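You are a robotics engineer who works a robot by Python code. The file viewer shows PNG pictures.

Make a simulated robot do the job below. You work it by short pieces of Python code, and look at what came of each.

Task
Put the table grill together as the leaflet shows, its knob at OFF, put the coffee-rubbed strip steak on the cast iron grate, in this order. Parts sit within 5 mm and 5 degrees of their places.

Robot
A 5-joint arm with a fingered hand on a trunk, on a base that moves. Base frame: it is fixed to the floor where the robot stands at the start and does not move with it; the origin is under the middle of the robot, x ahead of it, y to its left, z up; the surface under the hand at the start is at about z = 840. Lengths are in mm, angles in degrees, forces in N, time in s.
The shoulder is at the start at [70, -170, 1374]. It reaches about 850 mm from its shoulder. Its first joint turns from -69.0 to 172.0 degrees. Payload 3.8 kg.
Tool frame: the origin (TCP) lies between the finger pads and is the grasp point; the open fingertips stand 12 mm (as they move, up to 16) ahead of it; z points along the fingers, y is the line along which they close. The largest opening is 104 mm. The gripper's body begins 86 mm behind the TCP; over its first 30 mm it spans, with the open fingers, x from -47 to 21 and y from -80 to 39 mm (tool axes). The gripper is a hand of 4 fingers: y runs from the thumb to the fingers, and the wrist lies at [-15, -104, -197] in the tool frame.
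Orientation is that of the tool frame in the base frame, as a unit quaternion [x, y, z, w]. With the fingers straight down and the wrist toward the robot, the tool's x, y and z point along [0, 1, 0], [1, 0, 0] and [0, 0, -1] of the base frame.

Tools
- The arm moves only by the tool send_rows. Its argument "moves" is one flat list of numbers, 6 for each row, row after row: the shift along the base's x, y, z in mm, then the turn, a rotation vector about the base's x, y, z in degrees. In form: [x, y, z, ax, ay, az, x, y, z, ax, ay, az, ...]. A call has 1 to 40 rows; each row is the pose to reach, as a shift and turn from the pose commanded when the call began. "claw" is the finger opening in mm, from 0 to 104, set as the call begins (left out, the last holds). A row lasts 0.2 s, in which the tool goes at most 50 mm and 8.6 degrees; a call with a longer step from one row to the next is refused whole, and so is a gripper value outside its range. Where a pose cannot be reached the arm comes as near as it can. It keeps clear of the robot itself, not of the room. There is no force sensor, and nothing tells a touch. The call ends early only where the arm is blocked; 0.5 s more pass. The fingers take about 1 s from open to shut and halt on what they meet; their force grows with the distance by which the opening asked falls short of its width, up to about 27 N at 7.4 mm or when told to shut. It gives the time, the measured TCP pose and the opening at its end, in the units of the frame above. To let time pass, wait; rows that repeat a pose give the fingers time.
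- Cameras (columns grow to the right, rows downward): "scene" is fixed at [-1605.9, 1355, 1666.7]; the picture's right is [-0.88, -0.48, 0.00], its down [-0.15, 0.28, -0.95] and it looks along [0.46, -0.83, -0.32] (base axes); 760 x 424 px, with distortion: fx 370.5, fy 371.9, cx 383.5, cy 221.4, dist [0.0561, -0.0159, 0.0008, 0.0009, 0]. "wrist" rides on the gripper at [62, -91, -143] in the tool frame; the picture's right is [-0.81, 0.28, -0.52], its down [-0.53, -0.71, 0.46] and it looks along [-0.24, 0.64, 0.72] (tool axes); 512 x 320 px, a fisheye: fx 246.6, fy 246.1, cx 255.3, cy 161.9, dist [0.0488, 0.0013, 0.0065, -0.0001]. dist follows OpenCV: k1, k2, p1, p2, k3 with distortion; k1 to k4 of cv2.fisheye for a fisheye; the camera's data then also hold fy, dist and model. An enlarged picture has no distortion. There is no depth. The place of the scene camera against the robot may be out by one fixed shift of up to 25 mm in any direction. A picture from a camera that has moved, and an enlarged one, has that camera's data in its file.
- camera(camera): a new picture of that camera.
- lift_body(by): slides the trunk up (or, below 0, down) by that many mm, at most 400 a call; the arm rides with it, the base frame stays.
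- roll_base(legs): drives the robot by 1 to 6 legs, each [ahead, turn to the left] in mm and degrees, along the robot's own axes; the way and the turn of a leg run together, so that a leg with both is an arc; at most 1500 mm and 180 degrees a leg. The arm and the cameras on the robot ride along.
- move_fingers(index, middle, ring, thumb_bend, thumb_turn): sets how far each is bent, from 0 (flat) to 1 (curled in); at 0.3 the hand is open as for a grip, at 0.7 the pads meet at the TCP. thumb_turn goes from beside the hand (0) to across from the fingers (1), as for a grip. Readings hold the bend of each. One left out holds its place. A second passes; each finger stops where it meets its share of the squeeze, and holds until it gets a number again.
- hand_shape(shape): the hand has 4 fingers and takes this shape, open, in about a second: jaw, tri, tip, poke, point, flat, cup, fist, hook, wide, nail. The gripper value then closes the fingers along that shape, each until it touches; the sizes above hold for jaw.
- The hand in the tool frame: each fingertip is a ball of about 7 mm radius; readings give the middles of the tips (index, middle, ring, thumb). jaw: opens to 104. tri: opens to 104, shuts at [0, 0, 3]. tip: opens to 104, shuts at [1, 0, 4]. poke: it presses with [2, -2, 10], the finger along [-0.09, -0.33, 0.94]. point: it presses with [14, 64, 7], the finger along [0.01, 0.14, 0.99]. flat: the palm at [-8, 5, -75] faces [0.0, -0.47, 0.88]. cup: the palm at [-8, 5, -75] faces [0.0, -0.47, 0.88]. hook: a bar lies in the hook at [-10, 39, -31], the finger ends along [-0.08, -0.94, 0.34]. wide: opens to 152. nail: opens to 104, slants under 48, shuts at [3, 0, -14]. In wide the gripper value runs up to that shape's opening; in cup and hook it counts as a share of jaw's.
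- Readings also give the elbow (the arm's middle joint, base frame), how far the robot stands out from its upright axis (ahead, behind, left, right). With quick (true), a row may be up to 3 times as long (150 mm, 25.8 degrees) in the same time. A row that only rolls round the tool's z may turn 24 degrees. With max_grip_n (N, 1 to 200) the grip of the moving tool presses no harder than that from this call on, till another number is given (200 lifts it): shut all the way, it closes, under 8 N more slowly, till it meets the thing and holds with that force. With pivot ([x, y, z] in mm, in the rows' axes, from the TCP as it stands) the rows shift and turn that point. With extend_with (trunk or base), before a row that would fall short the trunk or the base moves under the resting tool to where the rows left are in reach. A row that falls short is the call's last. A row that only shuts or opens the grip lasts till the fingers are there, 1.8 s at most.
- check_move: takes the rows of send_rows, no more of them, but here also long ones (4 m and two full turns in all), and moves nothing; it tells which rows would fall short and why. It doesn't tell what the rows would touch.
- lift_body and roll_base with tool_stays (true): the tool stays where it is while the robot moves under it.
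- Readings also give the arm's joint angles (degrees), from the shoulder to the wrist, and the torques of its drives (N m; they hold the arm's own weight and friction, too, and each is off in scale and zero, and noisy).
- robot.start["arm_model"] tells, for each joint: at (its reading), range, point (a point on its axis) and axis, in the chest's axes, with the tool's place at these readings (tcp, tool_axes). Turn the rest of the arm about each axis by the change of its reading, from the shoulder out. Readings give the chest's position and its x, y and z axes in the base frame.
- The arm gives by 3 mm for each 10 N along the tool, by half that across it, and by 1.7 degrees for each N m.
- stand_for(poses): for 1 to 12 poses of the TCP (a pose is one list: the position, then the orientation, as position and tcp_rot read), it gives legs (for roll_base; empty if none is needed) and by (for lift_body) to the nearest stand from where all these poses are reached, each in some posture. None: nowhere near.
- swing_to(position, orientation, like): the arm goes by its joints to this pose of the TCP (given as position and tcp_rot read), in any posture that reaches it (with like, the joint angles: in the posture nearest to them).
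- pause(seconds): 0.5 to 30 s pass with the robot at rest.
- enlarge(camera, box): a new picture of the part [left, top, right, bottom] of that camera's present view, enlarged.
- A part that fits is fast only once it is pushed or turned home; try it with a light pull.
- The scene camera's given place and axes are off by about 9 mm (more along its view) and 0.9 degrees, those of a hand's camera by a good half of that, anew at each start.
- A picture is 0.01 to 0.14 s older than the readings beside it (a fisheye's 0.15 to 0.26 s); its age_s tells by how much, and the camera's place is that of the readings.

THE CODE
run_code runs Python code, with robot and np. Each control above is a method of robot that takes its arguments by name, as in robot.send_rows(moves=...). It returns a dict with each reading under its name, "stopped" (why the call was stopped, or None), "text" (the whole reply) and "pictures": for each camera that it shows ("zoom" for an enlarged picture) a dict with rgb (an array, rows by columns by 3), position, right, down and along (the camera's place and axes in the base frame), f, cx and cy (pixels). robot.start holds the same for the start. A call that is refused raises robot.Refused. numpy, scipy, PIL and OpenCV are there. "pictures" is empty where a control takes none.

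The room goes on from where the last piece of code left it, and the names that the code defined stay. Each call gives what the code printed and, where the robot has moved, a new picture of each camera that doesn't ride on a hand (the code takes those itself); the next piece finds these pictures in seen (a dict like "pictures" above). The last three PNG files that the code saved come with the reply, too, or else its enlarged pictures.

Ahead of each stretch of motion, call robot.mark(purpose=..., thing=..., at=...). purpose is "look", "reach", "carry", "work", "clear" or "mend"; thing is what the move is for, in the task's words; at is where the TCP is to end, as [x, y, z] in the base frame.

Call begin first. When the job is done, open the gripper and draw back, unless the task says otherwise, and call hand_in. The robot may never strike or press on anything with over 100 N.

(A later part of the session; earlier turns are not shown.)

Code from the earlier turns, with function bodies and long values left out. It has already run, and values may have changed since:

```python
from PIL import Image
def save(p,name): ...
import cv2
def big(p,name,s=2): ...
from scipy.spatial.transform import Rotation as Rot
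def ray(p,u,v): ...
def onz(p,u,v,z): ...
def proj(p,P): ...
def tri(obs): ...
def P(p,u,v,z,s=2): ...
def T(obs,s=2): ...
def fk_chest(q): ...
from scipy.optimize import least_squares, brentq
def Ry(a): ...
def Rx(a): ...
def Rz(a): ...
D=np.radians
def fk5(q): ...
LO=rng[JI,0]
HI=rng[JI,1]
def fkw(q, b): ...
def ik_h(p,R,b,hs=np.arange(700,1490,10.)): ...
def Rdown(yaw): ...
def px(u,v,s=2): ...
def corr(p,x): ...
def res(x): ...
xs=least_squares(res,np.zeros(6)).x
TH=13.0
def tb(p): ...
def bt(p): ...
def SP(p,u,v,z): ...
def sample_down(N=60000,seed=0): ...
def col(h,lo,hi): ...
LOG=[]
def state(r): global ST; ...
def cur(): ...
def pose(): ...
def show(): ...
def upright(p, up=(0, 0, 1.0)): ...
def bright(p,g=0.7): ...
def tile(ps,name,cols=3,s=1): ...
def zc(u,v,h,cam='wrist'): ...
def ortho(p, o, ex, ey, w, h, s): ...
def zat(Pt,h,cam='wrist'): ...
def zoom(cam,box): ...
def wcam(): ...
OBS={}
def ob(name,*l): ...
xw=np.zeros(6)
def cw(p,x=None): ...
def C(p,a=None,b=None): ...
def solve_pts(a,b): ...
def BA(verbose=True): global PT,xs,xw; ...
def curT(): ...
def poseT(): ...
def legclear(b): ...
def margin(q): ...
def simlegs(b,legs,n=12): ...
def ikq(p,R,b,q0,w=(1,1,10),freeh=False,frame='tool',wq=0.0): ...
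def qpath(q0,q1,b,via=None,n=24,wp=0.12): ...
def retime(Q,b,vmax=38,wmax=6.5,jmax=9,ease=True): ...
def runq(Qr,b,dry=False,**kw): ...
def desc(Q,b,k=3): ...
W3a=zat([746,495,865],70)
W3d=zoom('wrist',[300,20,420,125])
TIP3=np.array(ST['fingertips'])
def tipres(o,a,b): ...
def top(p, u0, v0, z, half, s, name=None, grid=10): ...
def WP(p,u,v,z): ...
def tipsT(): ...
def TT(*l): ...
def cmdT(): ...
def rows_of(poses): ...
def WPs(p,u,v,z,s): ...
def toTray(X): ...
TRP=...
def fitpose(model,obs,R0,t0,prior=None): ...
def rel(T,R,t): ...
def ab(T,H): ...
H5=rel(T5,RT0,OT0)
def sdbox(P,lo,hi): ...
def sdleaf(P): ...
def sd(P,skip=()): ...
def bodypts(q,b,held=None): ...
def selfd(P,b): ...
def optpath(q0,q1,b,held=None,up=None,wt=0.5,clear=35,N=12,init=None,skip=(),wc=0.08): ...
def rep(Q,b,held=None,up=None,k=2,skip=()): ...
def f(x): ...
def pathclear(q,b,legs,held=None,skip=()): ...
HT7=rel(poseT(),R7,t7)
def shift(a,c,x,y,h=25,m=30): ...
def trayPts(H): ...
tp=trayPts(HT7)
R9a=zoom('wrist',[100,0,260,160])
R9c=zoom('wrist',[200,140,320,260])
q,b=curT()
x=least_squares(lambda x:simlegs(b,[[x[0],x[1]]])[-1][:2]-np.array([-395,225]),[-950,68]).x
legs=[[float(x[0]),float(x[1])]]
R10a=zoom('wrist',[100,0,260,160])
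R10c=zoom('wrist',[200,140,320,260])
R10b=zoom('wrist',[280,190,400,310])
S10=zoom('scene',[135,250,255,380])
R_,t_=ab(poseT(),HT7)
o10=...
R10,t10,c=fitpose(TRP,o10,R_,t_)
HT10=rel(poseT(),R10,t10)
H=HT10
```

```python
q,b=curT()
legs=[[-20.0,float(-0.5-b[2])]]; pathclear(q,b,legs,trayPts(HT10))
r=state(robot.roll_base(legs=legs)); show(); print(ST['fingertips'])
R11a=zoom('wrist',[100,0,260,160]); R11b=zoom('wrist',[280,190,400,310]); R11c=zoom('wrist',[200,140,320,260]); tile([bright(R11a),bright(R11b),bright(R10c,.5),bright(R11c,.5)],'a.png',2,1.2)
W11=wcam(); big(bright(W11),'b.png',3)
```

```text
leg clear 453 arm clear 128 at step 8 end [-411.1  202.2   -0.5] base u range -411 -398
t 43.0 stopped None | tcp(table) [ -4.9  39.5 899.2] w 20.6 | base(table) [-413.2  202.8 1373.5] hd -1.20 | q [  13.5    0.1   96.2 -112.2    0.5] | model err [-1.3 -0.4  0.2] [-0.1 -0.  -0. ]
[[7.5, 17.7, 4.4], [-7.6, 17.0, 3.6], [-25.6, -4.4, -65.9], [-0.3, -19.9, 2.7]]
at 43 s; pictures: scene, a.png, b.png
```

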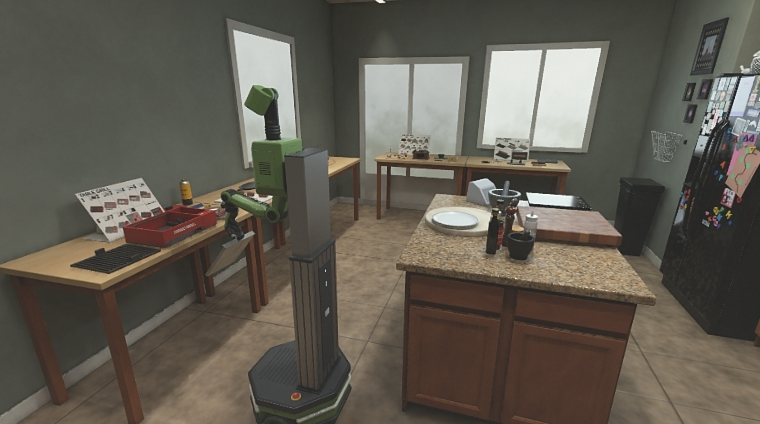

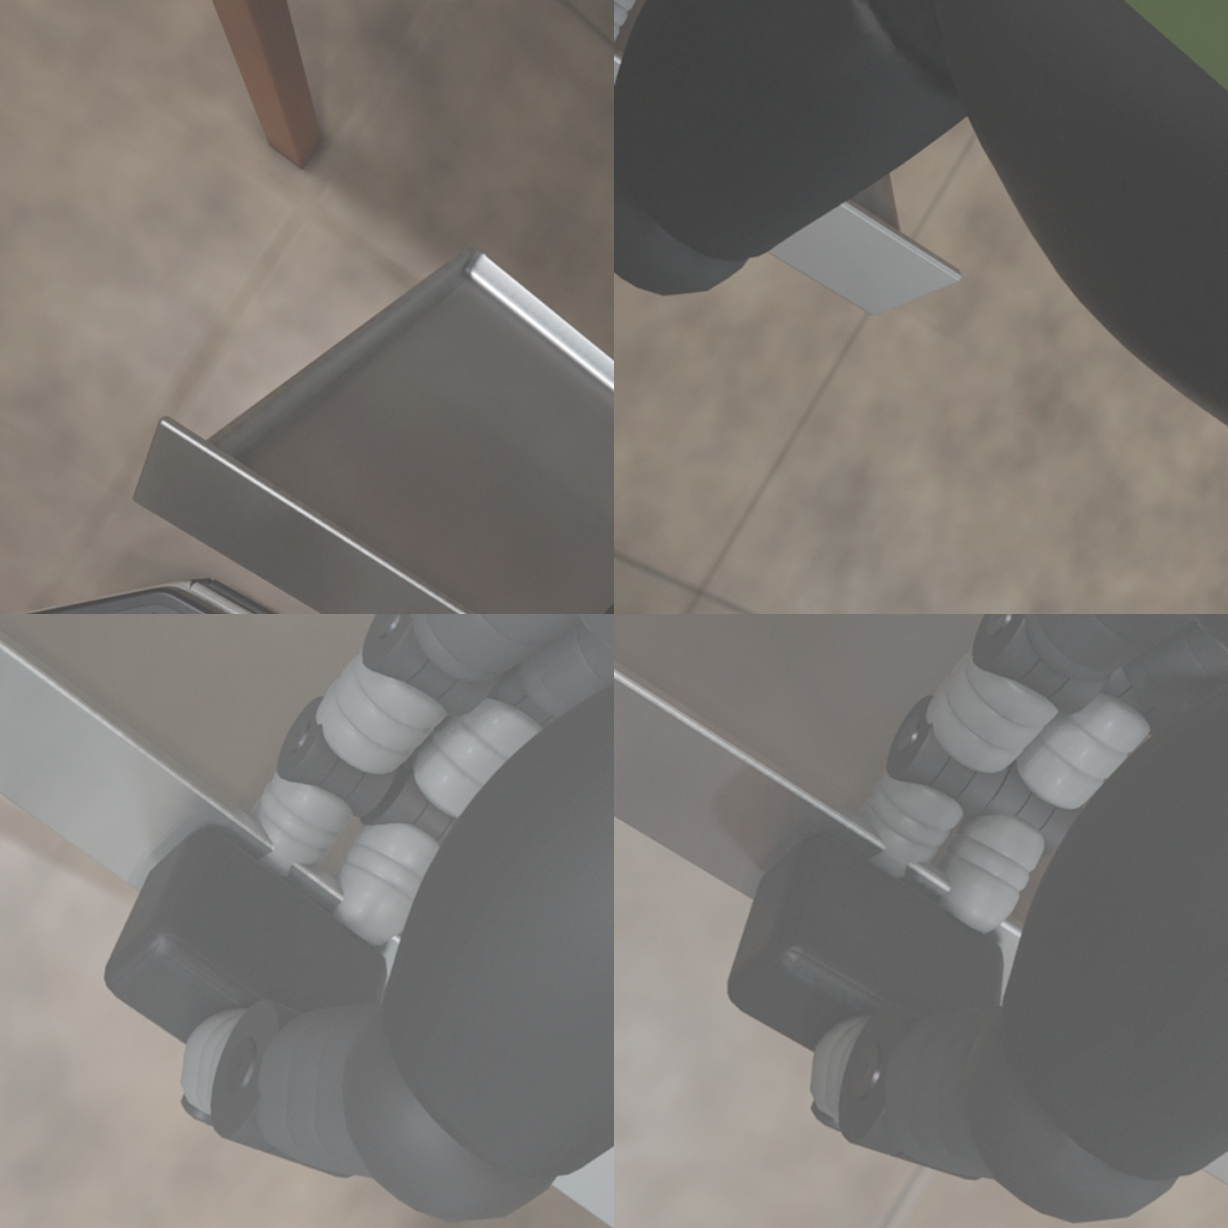

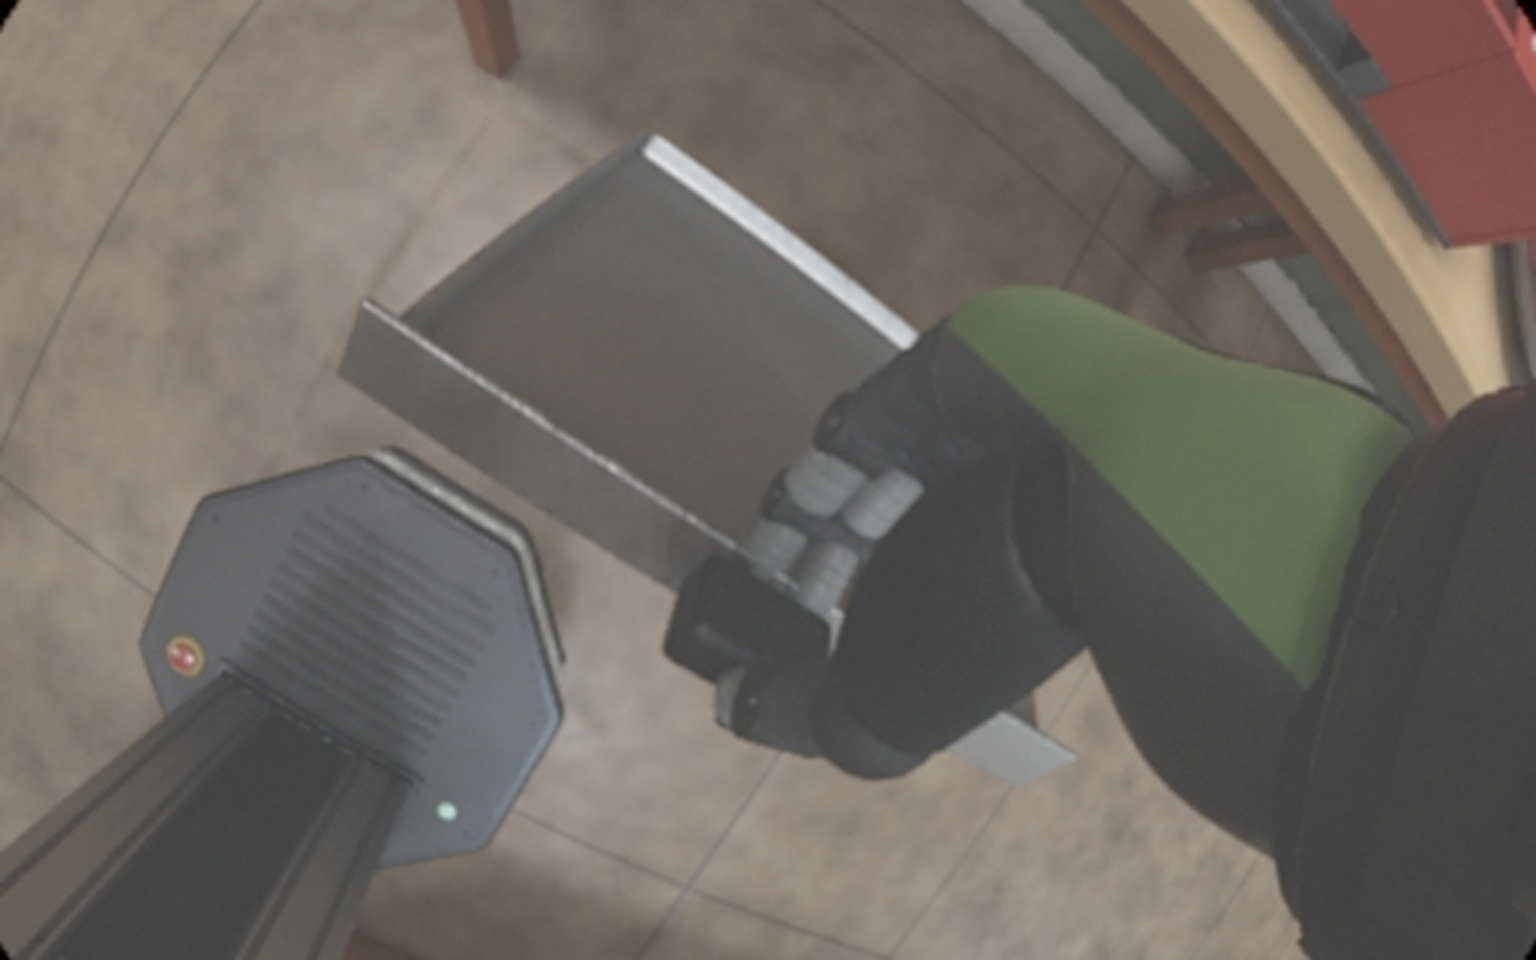

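```python
W11a=zoom('wrist',[400,0,512,100]); big(bright(W11a),'a.png')
S11=zoom('scene',[150,205,222,252]); big(bright(S11),'b.png')
R_,t_=ab(poseT(),HT10)
o11=[('far',R11a,*px(475,250,1.2)),('p2',R11a,*px(163,418,1.2)),('p2b',R11a,*px(133,498,1.2)),('p1',R11b,*px(961-614,276,1.2)),('p1b',R11b,*px(873-614,315,1.2))]
def trayfit(o,H):
    R_,t_=ab(poseT(),H); R,t,c=fitpose(TRP,o,R_,t_); H=rel(poseT(),R,t)
    print('cost %.1f'%c,t,'tray ypr',Rot.from_matrix(R).as_euler('ZYX',degrees=True),'in tool ypr',Rot.from_matrix(Rdown(0)@H[0]).as_euler('ZYX',degrees=True))
    print('tips on tray',[(H[0].T@(x-H[1])).round(1).tolist() for x in np.array(ST['fingertips'])[[0,1,3]]]); return H
HT11=trayfit(o11,HT10)
```

```text
cost 0.8 [-15.3  40.3 878.5] tray ypr [ 0.1 51.5  3. ] in tool ypr [ 1.2 12.   1.9]
tips on tray [[8.6, 7.4, 20.2], [7.5, -7.6, 21.3], [-28.7, 0.2, 14.2]]
at 43 s; pictures: a.png, b.png
```

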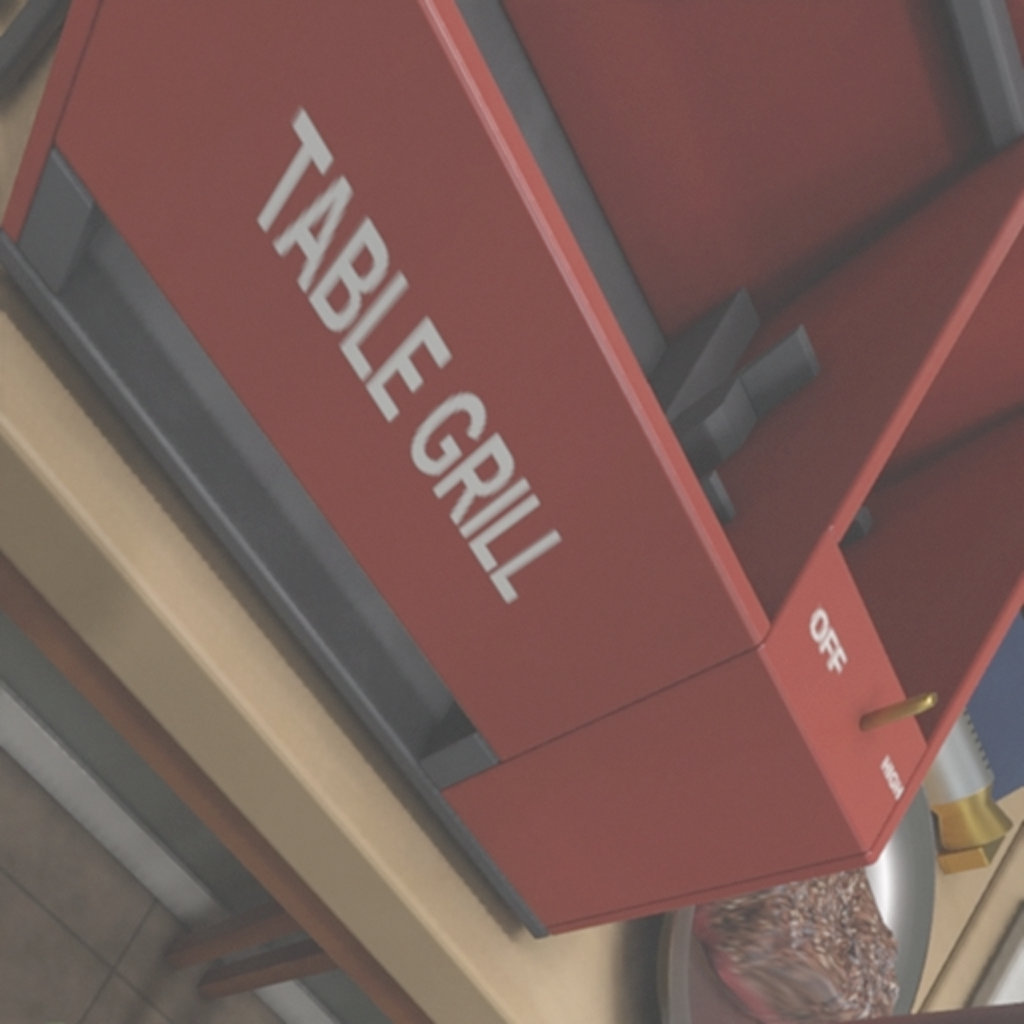

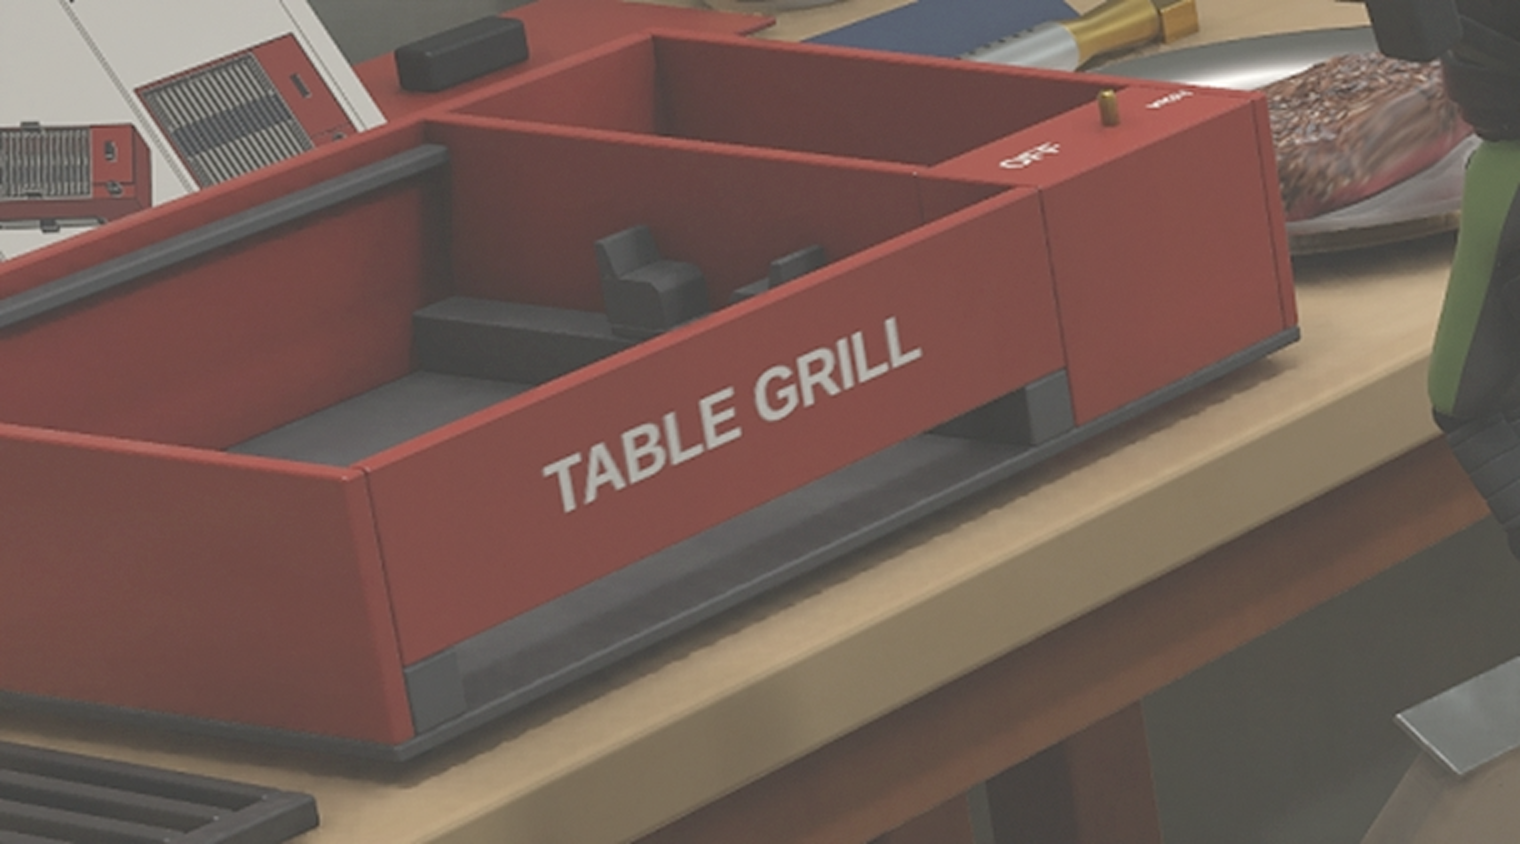

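```python
ob('slot_lo_t',(W11a,57,148),(S11,403,669))
ob('slot_li_t',(W11a,95,205),(S11,456,650))
ob('slot_li_b',(W11a,57,293),(S11,466,714))
ob('slot_ri_t',(W11a,477,733),(S11,1025,387))
ob('slot_ri_b',(W11a,418,764),(S11,1031,445))
ob('slot_ro_t',(W11a,501,761),(S11,1066,369))
ob('slot_ro_b',(W11a,443,790),(S11,1076,426))
ob('front_div_t',(W11a,763,646),(S11,1038,189))
ob('body_fr_top',(W11a,872,860),(S11,1262,97))
ob('body_fr_bot',(W11a,540,938),(S11,1299,340))
ob('div_front',(W11a,832,528),(S11,916,175))
ob('spindle',(W11a,936,698),(S11,1106,90))
ob('spindle_b',(W11a,865,723),(S11,1109,123),(W3d,742,715))
ob('seat_r_back',(S11,597,240))
BA(False)
for n in PT:
    if n.startswith(('slot','front','body','div','spin','seat','tray','table','leaf_base')): print('%-12s'%n,PT[n][0],'%.1f'%PT[n][1])
```

```text
xw [-0.43, -0.39, -0.06, 3.5, -0.92, 0.46] xs [0.41, 1.09, 0.0, -28.3, -19.29, 5.7] cost 48.5
body_br_in   [ 592.2 -206.   941.3] 1.2
body_fr_bot  [ 337.3 -213.6  854.3] 2.0
body_bl_top  [599.6 184.6 942.8] 0.8
tray_p1      [624.2 488.  867.6] 1.1
tray_p2      [867.6 488.2 869.1] 2.1
table_bl     [932.3 562.9 843.7] 0.9
seat_r_back  [508.3 -82.4 916.7] 3.5
leaf_base_bl [892.5 202.3 844.6] 0.1
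body_br_top  [ 596.6 -211.7  942. ] 0.5
spindle      [ 360.9 -167.9  956.2] 1.8
div_front    [ 387.1 -105.2  943.3] 1.6
slot_lo_t    [343.5 173.9 878.7] 0.6
slot_li_t    [342.2 155.5 878.5] 1.4
slot_li_b    [342.8 156.  857.7] 1.7
slot_ri_t    [340.6 -86.8 877.9] 0.6
slot_ri_b    [342.2 -88.1 855.8] 1.5
slot_ro_t    [ 339.9 -104.9  878.9] 0.2
slot_ro_b    [ 341.2 -106.9  857.2] 0.1
front_div_t  [ 344.1 -109.6  940.8] 0.4
body_fr_top  [ 350.7 -227.8  937.3] 0.2
spindle_b    [ 360.5 -167.9  944.8] 2.5
at 43 s; pictures: none, as the robot has not moved
```

```python
VN={}
def vkey(p): return tuple(np.round(p['tool'][0],1))
def cw(p,x=None):
    x=xw if x is None else x
    tp,R=p['tool']; n=VN.get(vkey(p),np.zeros(6))
    Rn=Rot.from_rotvec(np.radians(n[:3])).as_matrix()
    Rr=Rn@R@Rot.from_rotvec(np.radians(x[:3])).as_matrix()@R.T; q=dict(p)
    for k in ('right','down','along'): q[k]=Rr@np.array(p[k])
    q['position']=tp+n[3:]+Rn@(np.array(p['position'])+R@x[3:6]-tp); return q
# planes of the body (in its own frame): axis -> groups of point names
PL={0:[['slot_lo_t','slot_li_t','slot_li_b','slot_ri_t','slot_ri_b','slot_ro_t','slot_ro_b','front_div_t','body_fr_top'],['body_bl_top','body_br_top'],['spindle','spindle_b']],
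    1:[['slot_li_t','slot_li_b'],['slot_ri_t','slot_ri_b'],['slot_ro_t','slot_ro_b','front_div_t','div_front'],['body_fr_top','body_br_top'],['spindle','spindle_b']],
    2:[['body_bl_top','body_br_top','body_br_in','div_front','front_div_t','body_fr_top','spindle_b'],['slot_lo_t','slot_li_t','slot_ri_t','slot_ro_t'],['slot_li_b','slot_ri_b','slot_ro_b']]}
BY=0.0
def BA(names=None):
    global xw,xs,PT,BY
    from scipy.sparse import lil_matrix
    ns=[n for n,l in OBS.items() if len({tuple(np.round(p['position'])) for p,_,_ in l})>=2]
    vk=sorted({vkey(p) for n in ns for p,_,_ in OBS[n] if 'tool' in p})
    P0=solve_pts(xw,xs)[0]; ix={n:i for i,n in enumerate(ns)}
    rows=[]
    for n in ns:
        for p,u,v in OBS[n]:
            o,d=ray(p,u,v)
            if 'tool' in p: rows.append((ix[n],vk.index(vkey(p)),o,d,p['tool'][0],p['tool'][1],0.9/p['f']))
            else: rows.append((ix[n],-1,o,d,o,np.eye(3),0.9/p['f']))
    I=np.array([r[0] for r in rows]);V=np.array([r[1] for r in rows]);O=np.array([r[2] for r in rows]);Dd=np.array([r[3] for r in rows]);TP=np.array([r[4] for r in rows]);RR=np.array([r[5] for r in rows]);SG=np.array([r[6] for r in rows])
    w=V>=0; nv=len(vk); RB=Rz(D(TH))
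    def f(x,full=False):
        a,bb,yaw=x[:6],x[6:12],x[12]; vn=x[13:13+6*nv].reshape(-1,6); X=x[13+6*nv:].reshape(-1,3)
        Rn=Rot.from_rotvec(np.radians(vn[:,:3])).as_matrix()[V]; dR=Rot.from_rotvec(np.radians(a[:3])).as_matrix()
        d=np.einsum('nij,nj->ni',Rn@RR@dR@RR.transpose(0,2,1),Dd); o=TP+vn[V,3:]+np.einsum('nij,nj->ni',Rn,O+RR@a[3:]-TP)
        d[~w]=Dd[~w]@Rot.from_rotvec(np.radians(bb[:3])).as_matrix().T; o[~w]=O[~w]+bb[3:]
        Y=(X@RB.T)[I]-o; e=np.cross(Y,d); sg=np.hypot(SG*np.linalg.norm(Y,axis=1),0.5)
        if full: return np.linalg.norm(e,axis=1)
        r=[(e/sg[:,None]).ravel(),a[:3]/0.35,a[3:]/3,bb[:3]/0.6,bb[3:]/13,(vn/np.array([.08,.08,.08,.7,.7,.7])).ravel()]
        Xb=X@Rz(D(yaw))
        for k,gs in PL.items():
            for g in gs:
                c=Xb[[ix[n] for n in g if n in ix],k]
                if len(c)>1: r.append((c-c.mean())/0.6)
        r.append(np.array(tipres(None,a,bb)))
        return np.concatenate(r)
    x0=np.r_[xw,xs,BY,np.concatenate([VN.get(k,np.zeros(6)) for k in vk]),np.concatenate([P0[n][0] for n in ns])]
    s=least_squares(f,x0,loss='soft_l1',x_scale='jac',max_nfev=30); x=s.x
    xw,xs,BY=x[:6],x[6:12],x[12]
    for i,k in enumerate(vk): VN[k]=x[13+6*i:19+6*i]
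    X=x[13+6*nv:].reshape(-1,3); e=f(x,True); PT={n:(X[i],e[I==i].max()) for n,i in ix.items()}
    print('xw',np.round(xw,2).tolist(),'xs',np.round(xs,2).tolist(),'body yaw %.2f cost %.1f'%(BY,s.cost))
    for n in PT:
        if names and n.startswith(names): print('%-12s'%n,PT[n][0],'%.1f'%PT[n][1])
def tipres(o,a,b):
    r=[]; R=W3a['tool'][1]; dR=Rot.from_rotvec(np.radians(a[:3])).as_matrix()
    for k,(u,v) in ((0,(828,118)),(1,(932,185))):
        oo,d=ray(W3a,*px(u,v)); oo=R.T@(oo-W3a['tool'][0])+a[3:6]; d=dR@R.T@d; r+=list(np.cross(TIP3[k]-oo,d)/0.7)
    return r
BA(('slot','front','body','div','spin','seat','tray','table','leaf_base'))
for k,v in VN.items(): print(np.round(v,2).tolist())
```

```text
xw [-0.2, -0.25, -0.08, 2.82, -0.26, 0.66] xs [0.39, 0.95, -0.23, -13.55, -15.3, -6.7] body yaw -0.42 cost 30.0
body_br_in   [ 591.6 -205.5  940.4] 2.0
body_fr_bot  [ 338.  -210.5  850.6] 1.0
body_bl_top  [600.  185.3 940.6] 0.5
tray_p1      [623.8 487.6 866.4] 0.8
tray_p2      [867.2 487.5 867. ] 0.7
table_bl     [931.5 562.6 840.7] 1.0
seat_r_back  [506.6 -81.7 912.3] 5.8
leaf_base_bl [892.8 200.5 842.8] 0.2
body_br_top  [ 597.  -211.5  940.4] 0.9
spindle      [ 363.  -164.4  953.6] 0.6
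div_front    [ 388.9 -101.6  940.6] 0.6
slot_lo_t    [341.9 178.  876.8] 0.6
slot_li_t    [341.4 159.5 876.4] 0.8
slot_li_b    [341.6 159.7 855.7] 0.8
slot_ri_t    [339.8 -81.6 876.7] 0.5
slot_ri_b    [340.  -81.5 855.9] 1.2
slot_ro_t    [ 339.8 -101.1  876.7] 0.7
slot_ro_b    [ 339.7 -101.3  855.9] 0.3
front_div_t  [ 339.7 -101.3  940.6] 0.7
body_fr_top  [ 338.8 -209.8  940.4] 0.6
spindle_b    [ 363.1 -164.3  941.4] 1.2
[-0.02, 0.01, 0.38, 0.16, 2.43, -0.17]
[0.02, -0.02, -0.03, -0.09, -0.48, 0.15]
[0.01, 0.01, -0.01, -0.16, -0.06, -0.11]
[-0.01, 0.02, 0.0, 0.21, -0.14, -0.38]
[-0.04, -0.02, -0.0, -0.09, -0.06, 0.63]
at 43 s; pictures: none, as the robot has not moved
```

```python
def ikobj(H,pt_obj,p_target,R_target,b,q0,w=(1,1,1),freeh=False):
    """put point pt_obj of the held thing (pose H in the tool) at p_target; orientation errors about the table's axes weighted by w"""
    w=np.array(w,float)
    def ev(x):
        bb=list(b)
        if freeh: bb[3]=x[5]
        p,R,_,_=fkw(x[:5],bb); Ro,to=ab((p,R),H)
        return to+Ro@np.array(pt_obj,float)-np.array(p_target,float),Rot.from_matrix(Ro@R_target.T).as_rotvec(degrees=True)
    def f(x):
        e,a=ev(x); r=np.r_[e*30,a*w]
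        return np.r_[r,(x[5]-b[3])*freeh] if freeh else r
    x0=np.clip(q0,LO+1.01,HI-1.01); lo,hi=LO+1,HI-1
    if freeh: x0=np.r_[x0,min(b[3],1486)]; lo=np.r_[lo,600]; hi=np.r_[hi,1487]
    s=least_squares(f,x0,bounds=(lo,hi)); e,a=ev(s.x)
    return s.x[:5],(s.x[5] if freeh else b[3]),e,a
NOSE=[240,0,0]
q,b=curT(); H=HT11
qA,_,e,a=ikobj(H,NOSE,[262,39.5,872],Rz(D(BY))@Ry(D(0)),b,np.array([0,0,120,-70,0.]),w=(1,3,1)); print(qA,e,a)
qB,_,e,a=ikobj(H,NOSE,[308,39.3,871],Rz(D(BY))@Ry(D(0)),b,qA,w=(1,3,1)); print(qB,e,a)
for U in (360,450,540): print(U,ikobj(H,NOSE,[U,39,857],Rz(D(BY))@Ry(D(1)),b,qA,w=(1,3,1)))
from scipy.interpolate import CubicSpline
Qp=CubicSpline([0,0.8,1],np.array([q,qA,qB]),bc_type='natural')(np.linspace(0,1,21))
Q=retime(Qp,b,vmax=18,wmax=6); rep(Q,b,trayPts(H),H[0][:,2],1)
```

```text
[-16.5   0.3 117.5 -51.9  -0.8] [-0. -0.  0.] [ 0.7 -0.   1. ]
[ -8.6   0.2 110.6 -53.   -0.9] [-0. -0.  0.] [ 0.7 -0.   1. ]
360 (array([  0.6,   0.1,  99.8, -52.3,  -1.1]), np.float64(1373.5), array([-0., -0.,  0.]), array([ 0.7, -0. ,  1.1]))
450 (array([ 16. ,  -0.1,  80.1, -48.1,  -1.2]), np.float64(1373.5), array([-0., -0., -0.]), array([ 0.8, -0. ,  1.2]))
540 (array([ 34.7,  -0.2,  50.2, -36.8,  -1.2]), np.float64(1373.5), array([-0., -0., -0.]), array([ 0.9, -0. ,  1.2]))
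[11, 0, 98, -109, 0] [-7, 39, 891] clr 180(22) self 36 tilt 49
[7, 0, 101, -102, 0] [-9, 39, 877] clr 164(22) self 39 tilt 43
[3, 0, 104, -95, 0] [-10, 38, 867] clr 146(22) self 42 tilt 37
[-2, 0, 107, -88, 0] [-12, 38, 861] clr 128(22) self 39 tilt 31
[-6, 0, 111, -81, 0] [-14, 38, 860] clr 109(22) self 35 tilt 25
[-10, 0, 113, -74, 0] [-15, 38, 863] clr 92(22) self 35 tilt 20
[-13, 0, 116, -67, 0] [-15, 37, 869] clr 81(22) self 35 tilt 14
[-16, 0, 118, -61, 0] [-12, 37, 879] clr 72(20) self 22 tilt 8
[-18, 0, 119, -54, -1] [-2, 37, 889] clr 59(20) self 14 tilt 2
[-16, 0, 117, -52, -1] [15, 37, 893] clr 48(20) self 23 tilt 1
[-13, 0, 115, -52, -1] [32, 37, 893] clr 36(20) self 36 tilt 1
[-10, 0, 112, -53, -1] [50, 37, 892] clr 27(20) self 37 tilt 1
[-9, 0, 111, -53, -1] [58, 37, 892] clr 26(20) self 37 tilt 1
at 43 s; pictures: none, as the robot has not moved
```

```python
runq(Q,b); print(ST['fingertips'])
R12a=zoom('wrist',[100,0,260,160]); R12b=zoom('wrist',[280,190,400,310]); R12c=zoom('wrist',[200,140,320,260]); tile([bright(R12a),bright(R12b),bright(R11c,.5),bright(R12c,.5)],'a.png',2,1.2)
R12d=zat([335,150,868],35); big(bright(R12d),'b.png')
S12=zoom('scene',[150,205,222,252]); big(bright(S12),'c.png')
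```

```text
t 46.2 stopped None | tcp(table) [ 57.5  35.4 890.5] w 21.1 | base(table) [-412.9  203.1 1373.5] hd -1.19 | q [ -8.7   0.3 110.5 -52.8  -0.7] | model err [0.4 1.2 0.5] [-0. -0. -0.]
[[7.5, 18.4, 4.7], [-10.4, 17.2, 2.7], [-25.6, -4.4, -65.9], [-0.3, -19.9, 2.7]]
at 46 s; pictures: scene, a.png, b.png, c.png
```

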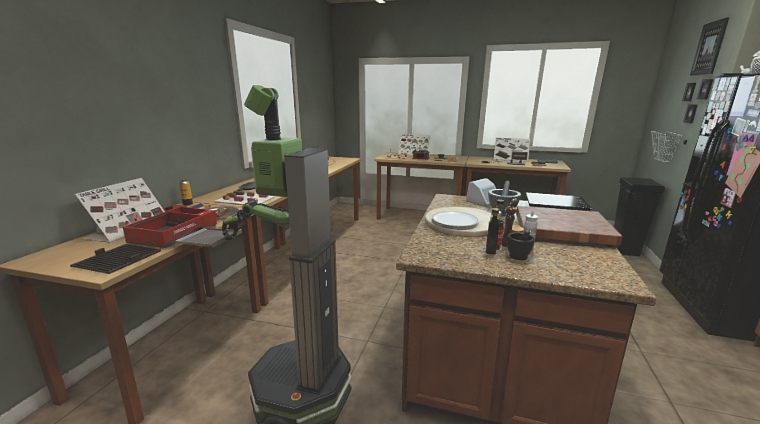

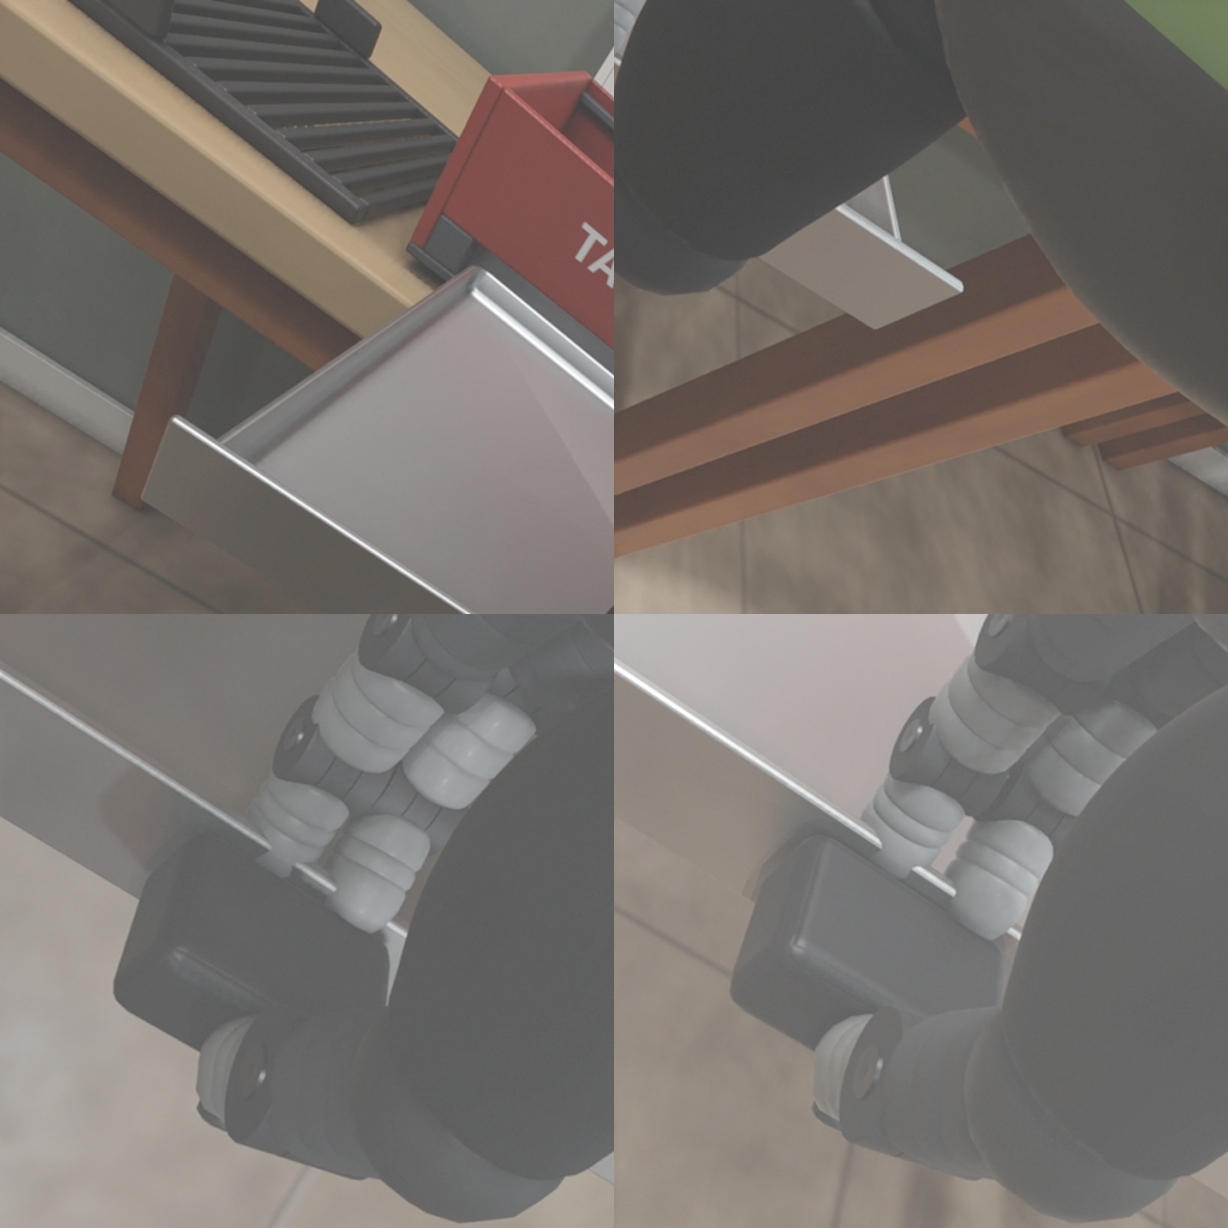

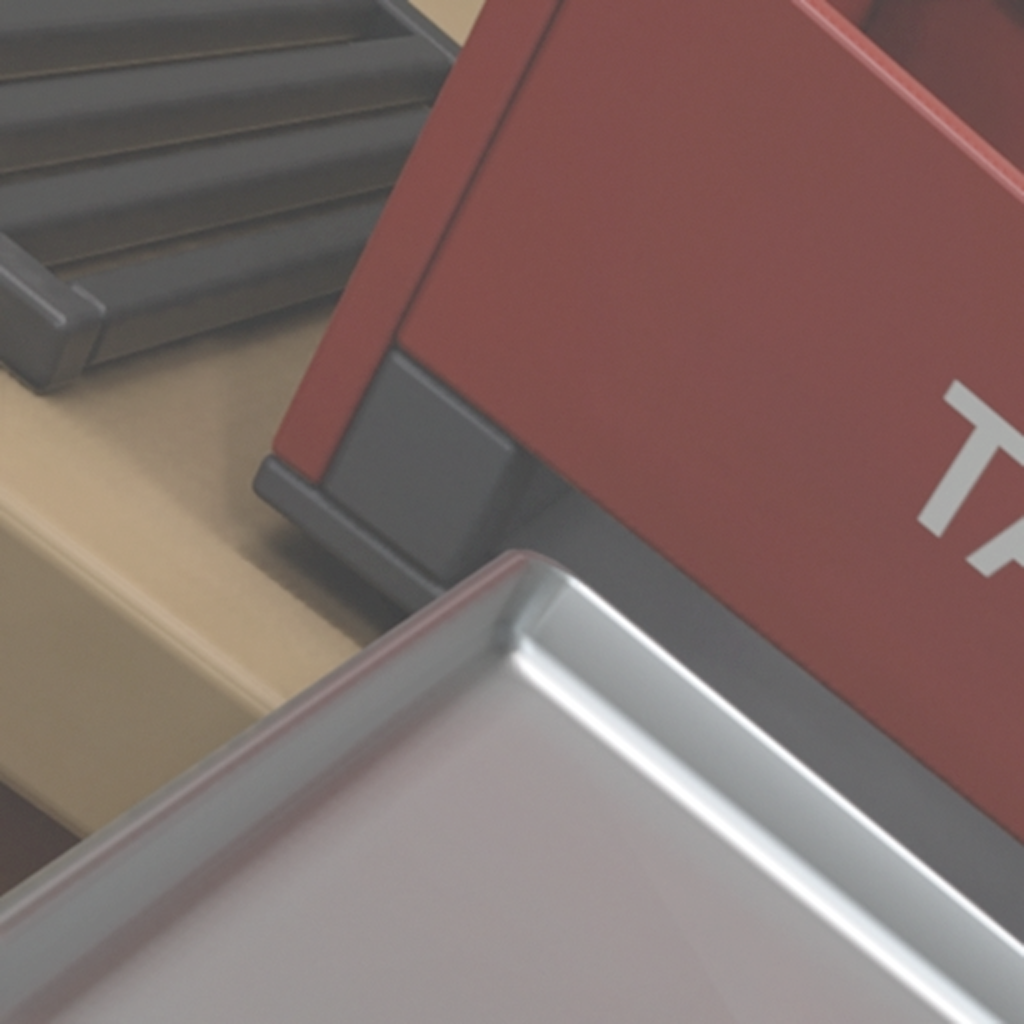

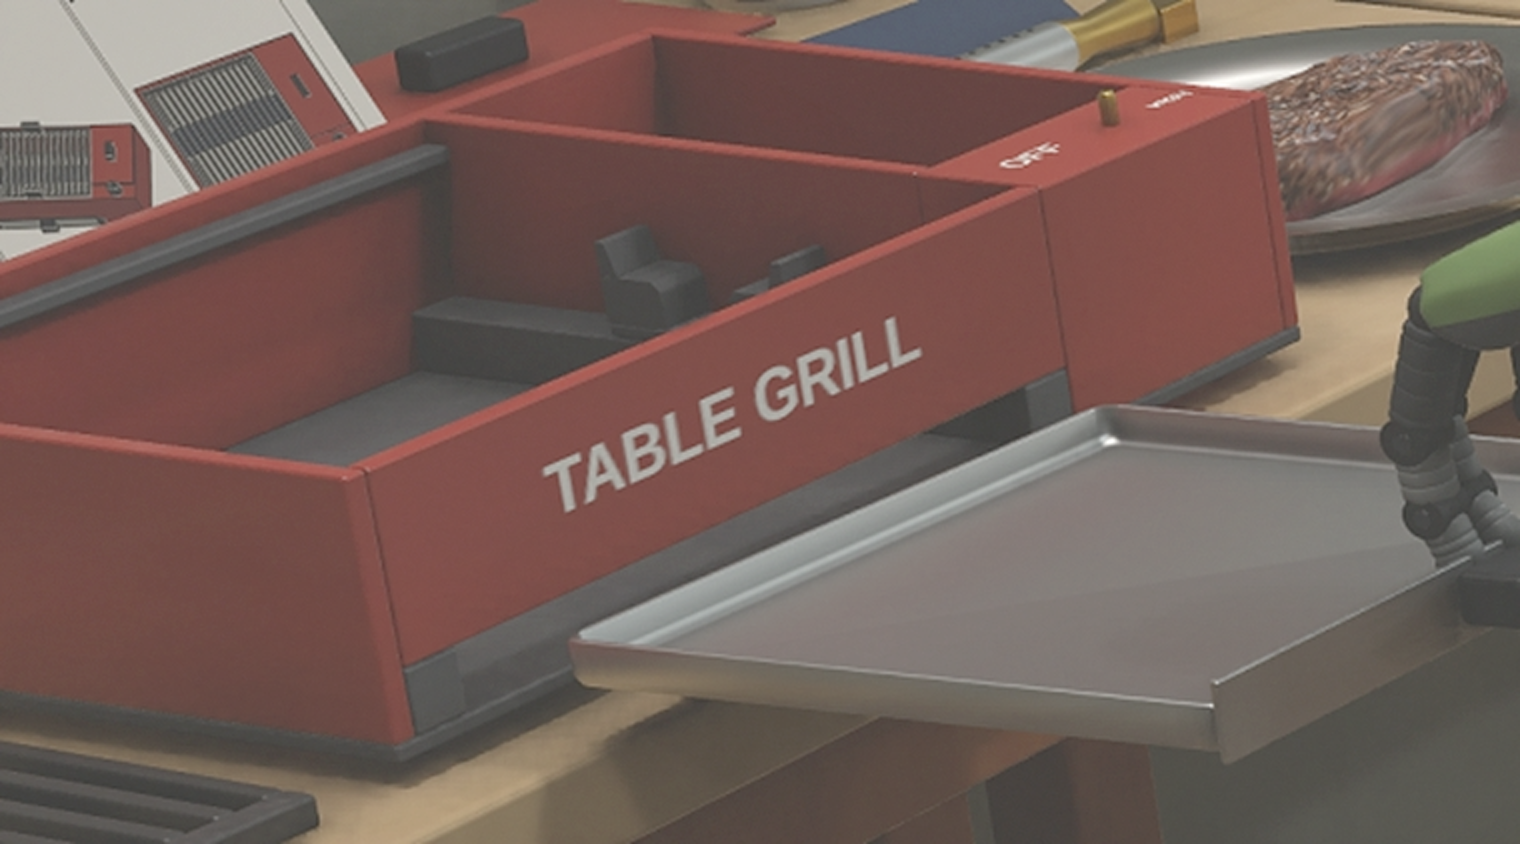

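```python
ob('slot_lo_t',(R12d,396,344)); ob('slot_li_t',(R12d,523,447)); ob('slot_li_b',(R12d,450,585))
OBS.setdefault('body_fl_top',[]).extend([(R12a,*px(489,74,1.2)),(S11,*px(346,480))])
OBS['body_bl_top'].append((R12a,*px(589,72,1.2)))
ob('grate_fr',(R12d,66,322),(S11,316,802))
BA(('slot_l','slot_ri','body_f','grate'))
o12=[('far',R12a,*px(475,266,1.2)),('p2',R12a,*px(175,416,1.2)),('p2b',R12a,*px(142,497,1.2)),('p1',R12b,*px(963-614,286,1.2)),('p1b',R12b,*px(876-614,329,1.2))]
HT12=trayfit(o12,HT11); R12,t12=ab(poseT(),HT12)
for x in ([240,117,14],[240,-117,14],[240,117,0],[240,-117,0]): print(t12+R12@np.array(x))
print('tri far-left',TT((R12d,522,549),(S12,578,636)),'model',t12+R12@TRP['far'])
print('tri p2',tb(tri([(C(R12a),*px(175,416,1.2)),(C(S12),*px(1214,682))])[0]),'model',t12+R12@TRP['p2'])
print('tri p2b',tb(tri([(C(R12a),*px(142,497,1.2)),(C(S12),*px(1226,764))])[0]),'model',t12+R12@TRP['p2b'])
def draw(p,segs,name,s=2,col=(0,255,0)):
    im=cv2.resize(np.asarray(bright(p)['rgb']),None,fx=s,fy=s,interpolation=cv2.INTER_CUBIC).copy()
    for sg in segs:
        sg=np.array(sg,float); Pd=np.vstack([a+(c-a)*t for a,c in zip(sg[:-1],sg[1:]) for t in np.linspace(0,1,8)])
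        uv=(proj(C(p),Pd@Rz(D(TH)).T)+.5)*s-.5
        cv2.polylines(im,[np.round(uv*8).astype('int32')],False,col,1,cv2.LINE_AA,3)
    if name: Image.fromarray(im).save(name)
    return dict(rgb=im)
def traysegs(R,t):
    f=lambda L:[t+R@np.array(x,float) for x in L]
    return [f([[2,117,14],[240,117,14],[240,-117,14],[2,-117,14]]),f([[2,117,0],[240,117,0],[240,117,14]]),f([[0,122,0],[0,122,24],[0,-122,24],[0,-122,0],[0,122,0]])]
slot=[[PT[n][0] for n in('slot_li_t','slot_ri_t','slot_ri_b','slot_li_b','slot_li_t')]]
draw(S12,traysegs(R12,t12)+slot,'a.png'); draw(R12d,traysegs(R12,t12)+slot,'b.png');
```

```text
xw [-0.15, -0.24, -0.04, 2.8, 0.02, 0.89] xs [0.37, 0.92, -0.38, -7.46, -10.86, -9.9] body yaw -0.39 cost 34.5
body_fr_bot  [ 338.4 -209.6  849.9] 0.7
grate_bl     [595.7 478.8 850.5] 0.3
grate_fl     [357.2 492.5 851.6] 0.1
slot_lo_t    [341.3 180.8 876.7] 1.7
slot_li_t    [341.  161.4 876.4] 0.7
slot_li_b    [341.2 161.4 855.4] 0.9
slot_ri_t    [339.5 -79.8 876.5] 0.6
slot_ri_b    [339.7 -79.7 855.7] 1.2
body_fr_top  [ 338.7 -208.6  940. ] 0.5
body_fl_top  [339.  189.5 940.8] 0.3
grate_fr     [341.6 218.9 850.8] 0.9
cost 1.5 [ 67.9  34.2 870.5] tray ypr [0.1 2.3 1.5] in tool ypr [ 0.8 14.3  2.5]
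tips on tray [[7.9, 9.0, 19.2], [6.0, -8.8, 21.5], [-29.8, 1.4, 12.0]]
[308.2 151.2 878. ]
[308.4 -82.8 871.9]
[307.7 151.5 864. ]
[307.8 -82.4 857.9]
tri far-left (array([304.8, 150.6, 879.5]), 1.0) model [305.4 150.3 878.1]
tri p2 [ 71.2 157.8 896.4] model [ 70.2 157.2 897.7]
tri p2b [ 70.4 158.8 871. ] model [ 67.  157.6 873.8]
at 46 s; pictures: a.png, b.png
```

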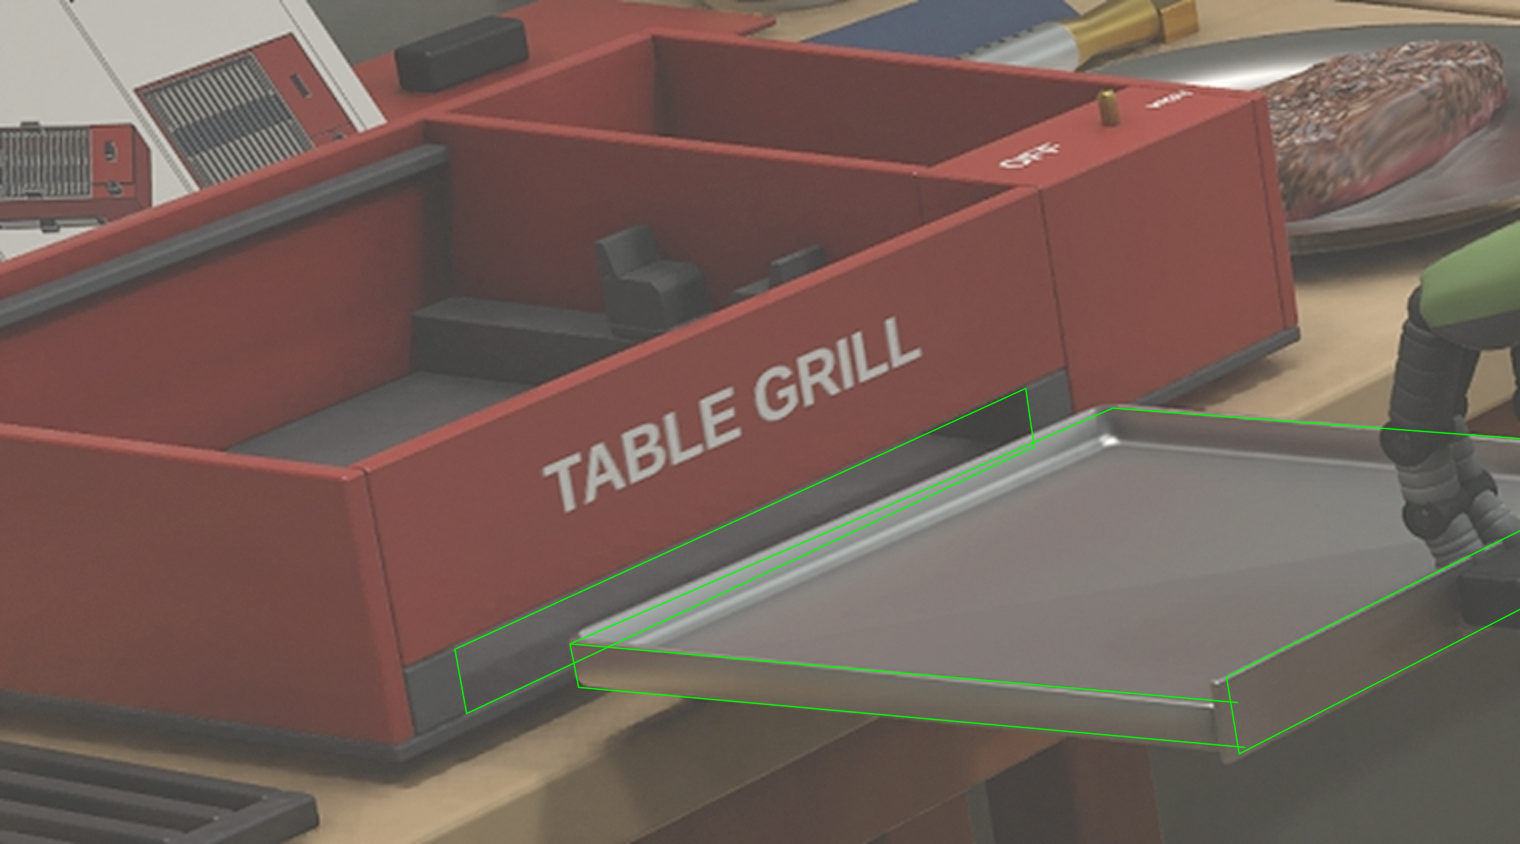

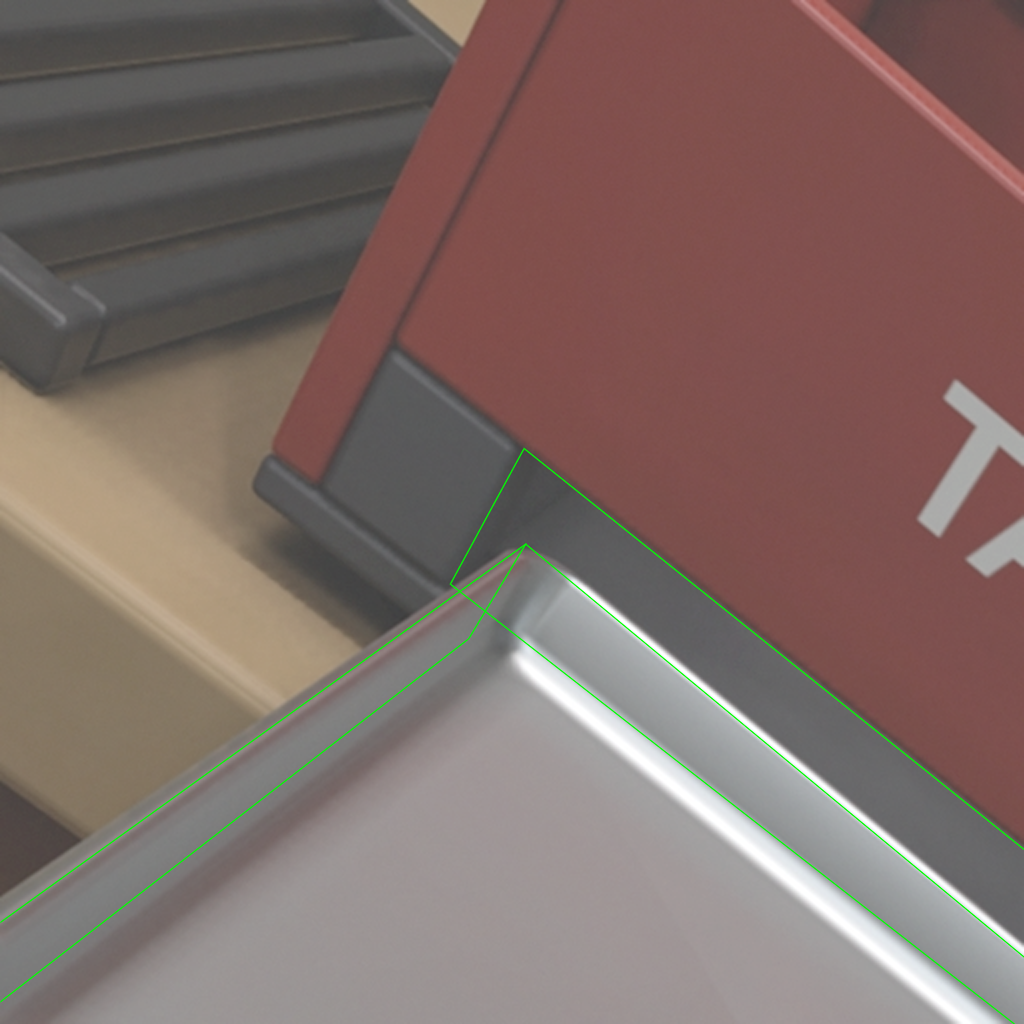

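```python
def off():
    q,b=curT(); return poseT()[0]-fkw(q,b)[0]
q,b=curT(); H=HT12
qC,_,e,a=ikobj(H,NOSE,[334,40.6,859.5],Rz(D(BY))@Ry(D(2)),b,q,w=(3,3,1)); print(qC,e,a,off(),cmdT()-poseT()[0])
Q=retime(np.array([q,qC]),b,vmax=10); runq(Q,b)
def traylook():
    a=zoom('wrist',[100,0,260,160]); c=zoom('wrist',[280,190,400,310]); return a,c
R13a,R13b=traylook(); R13d=zat([335,150,868],35); S13=zoom('scene',[150,205,222,252])
R_,t_=ab(poseT(),H); print(t_+R_@np.array(NOSE))
draw(S13,traysegs(R_,t_)+slot,'a.png'); draw(R13d,traysegs(R_,t_)+slot,'b.png');
```

```text
[ -4.6   0.1 105.8 -51.8  -2.8] [-0. -0.  0.] [ 0.1 -0.   1.7] [-0.7 -1.1 -0.5] [0.5 0.9 1.2]
t 47.4 stopped None | tcp(table) [ 83.1  35.1 885.7] w 21.1 | base(table) [-412.7  203.  1373.5] hd -1.19 | q [ -4.6   0.2 105.6 -51.6  -2.6] | model err [0.8 0.4 1.3] [ 0.   0.1 -0.1]
[333.5  39.1 857.9]
at 47 s; pictures: scene, a.png, b.png
```

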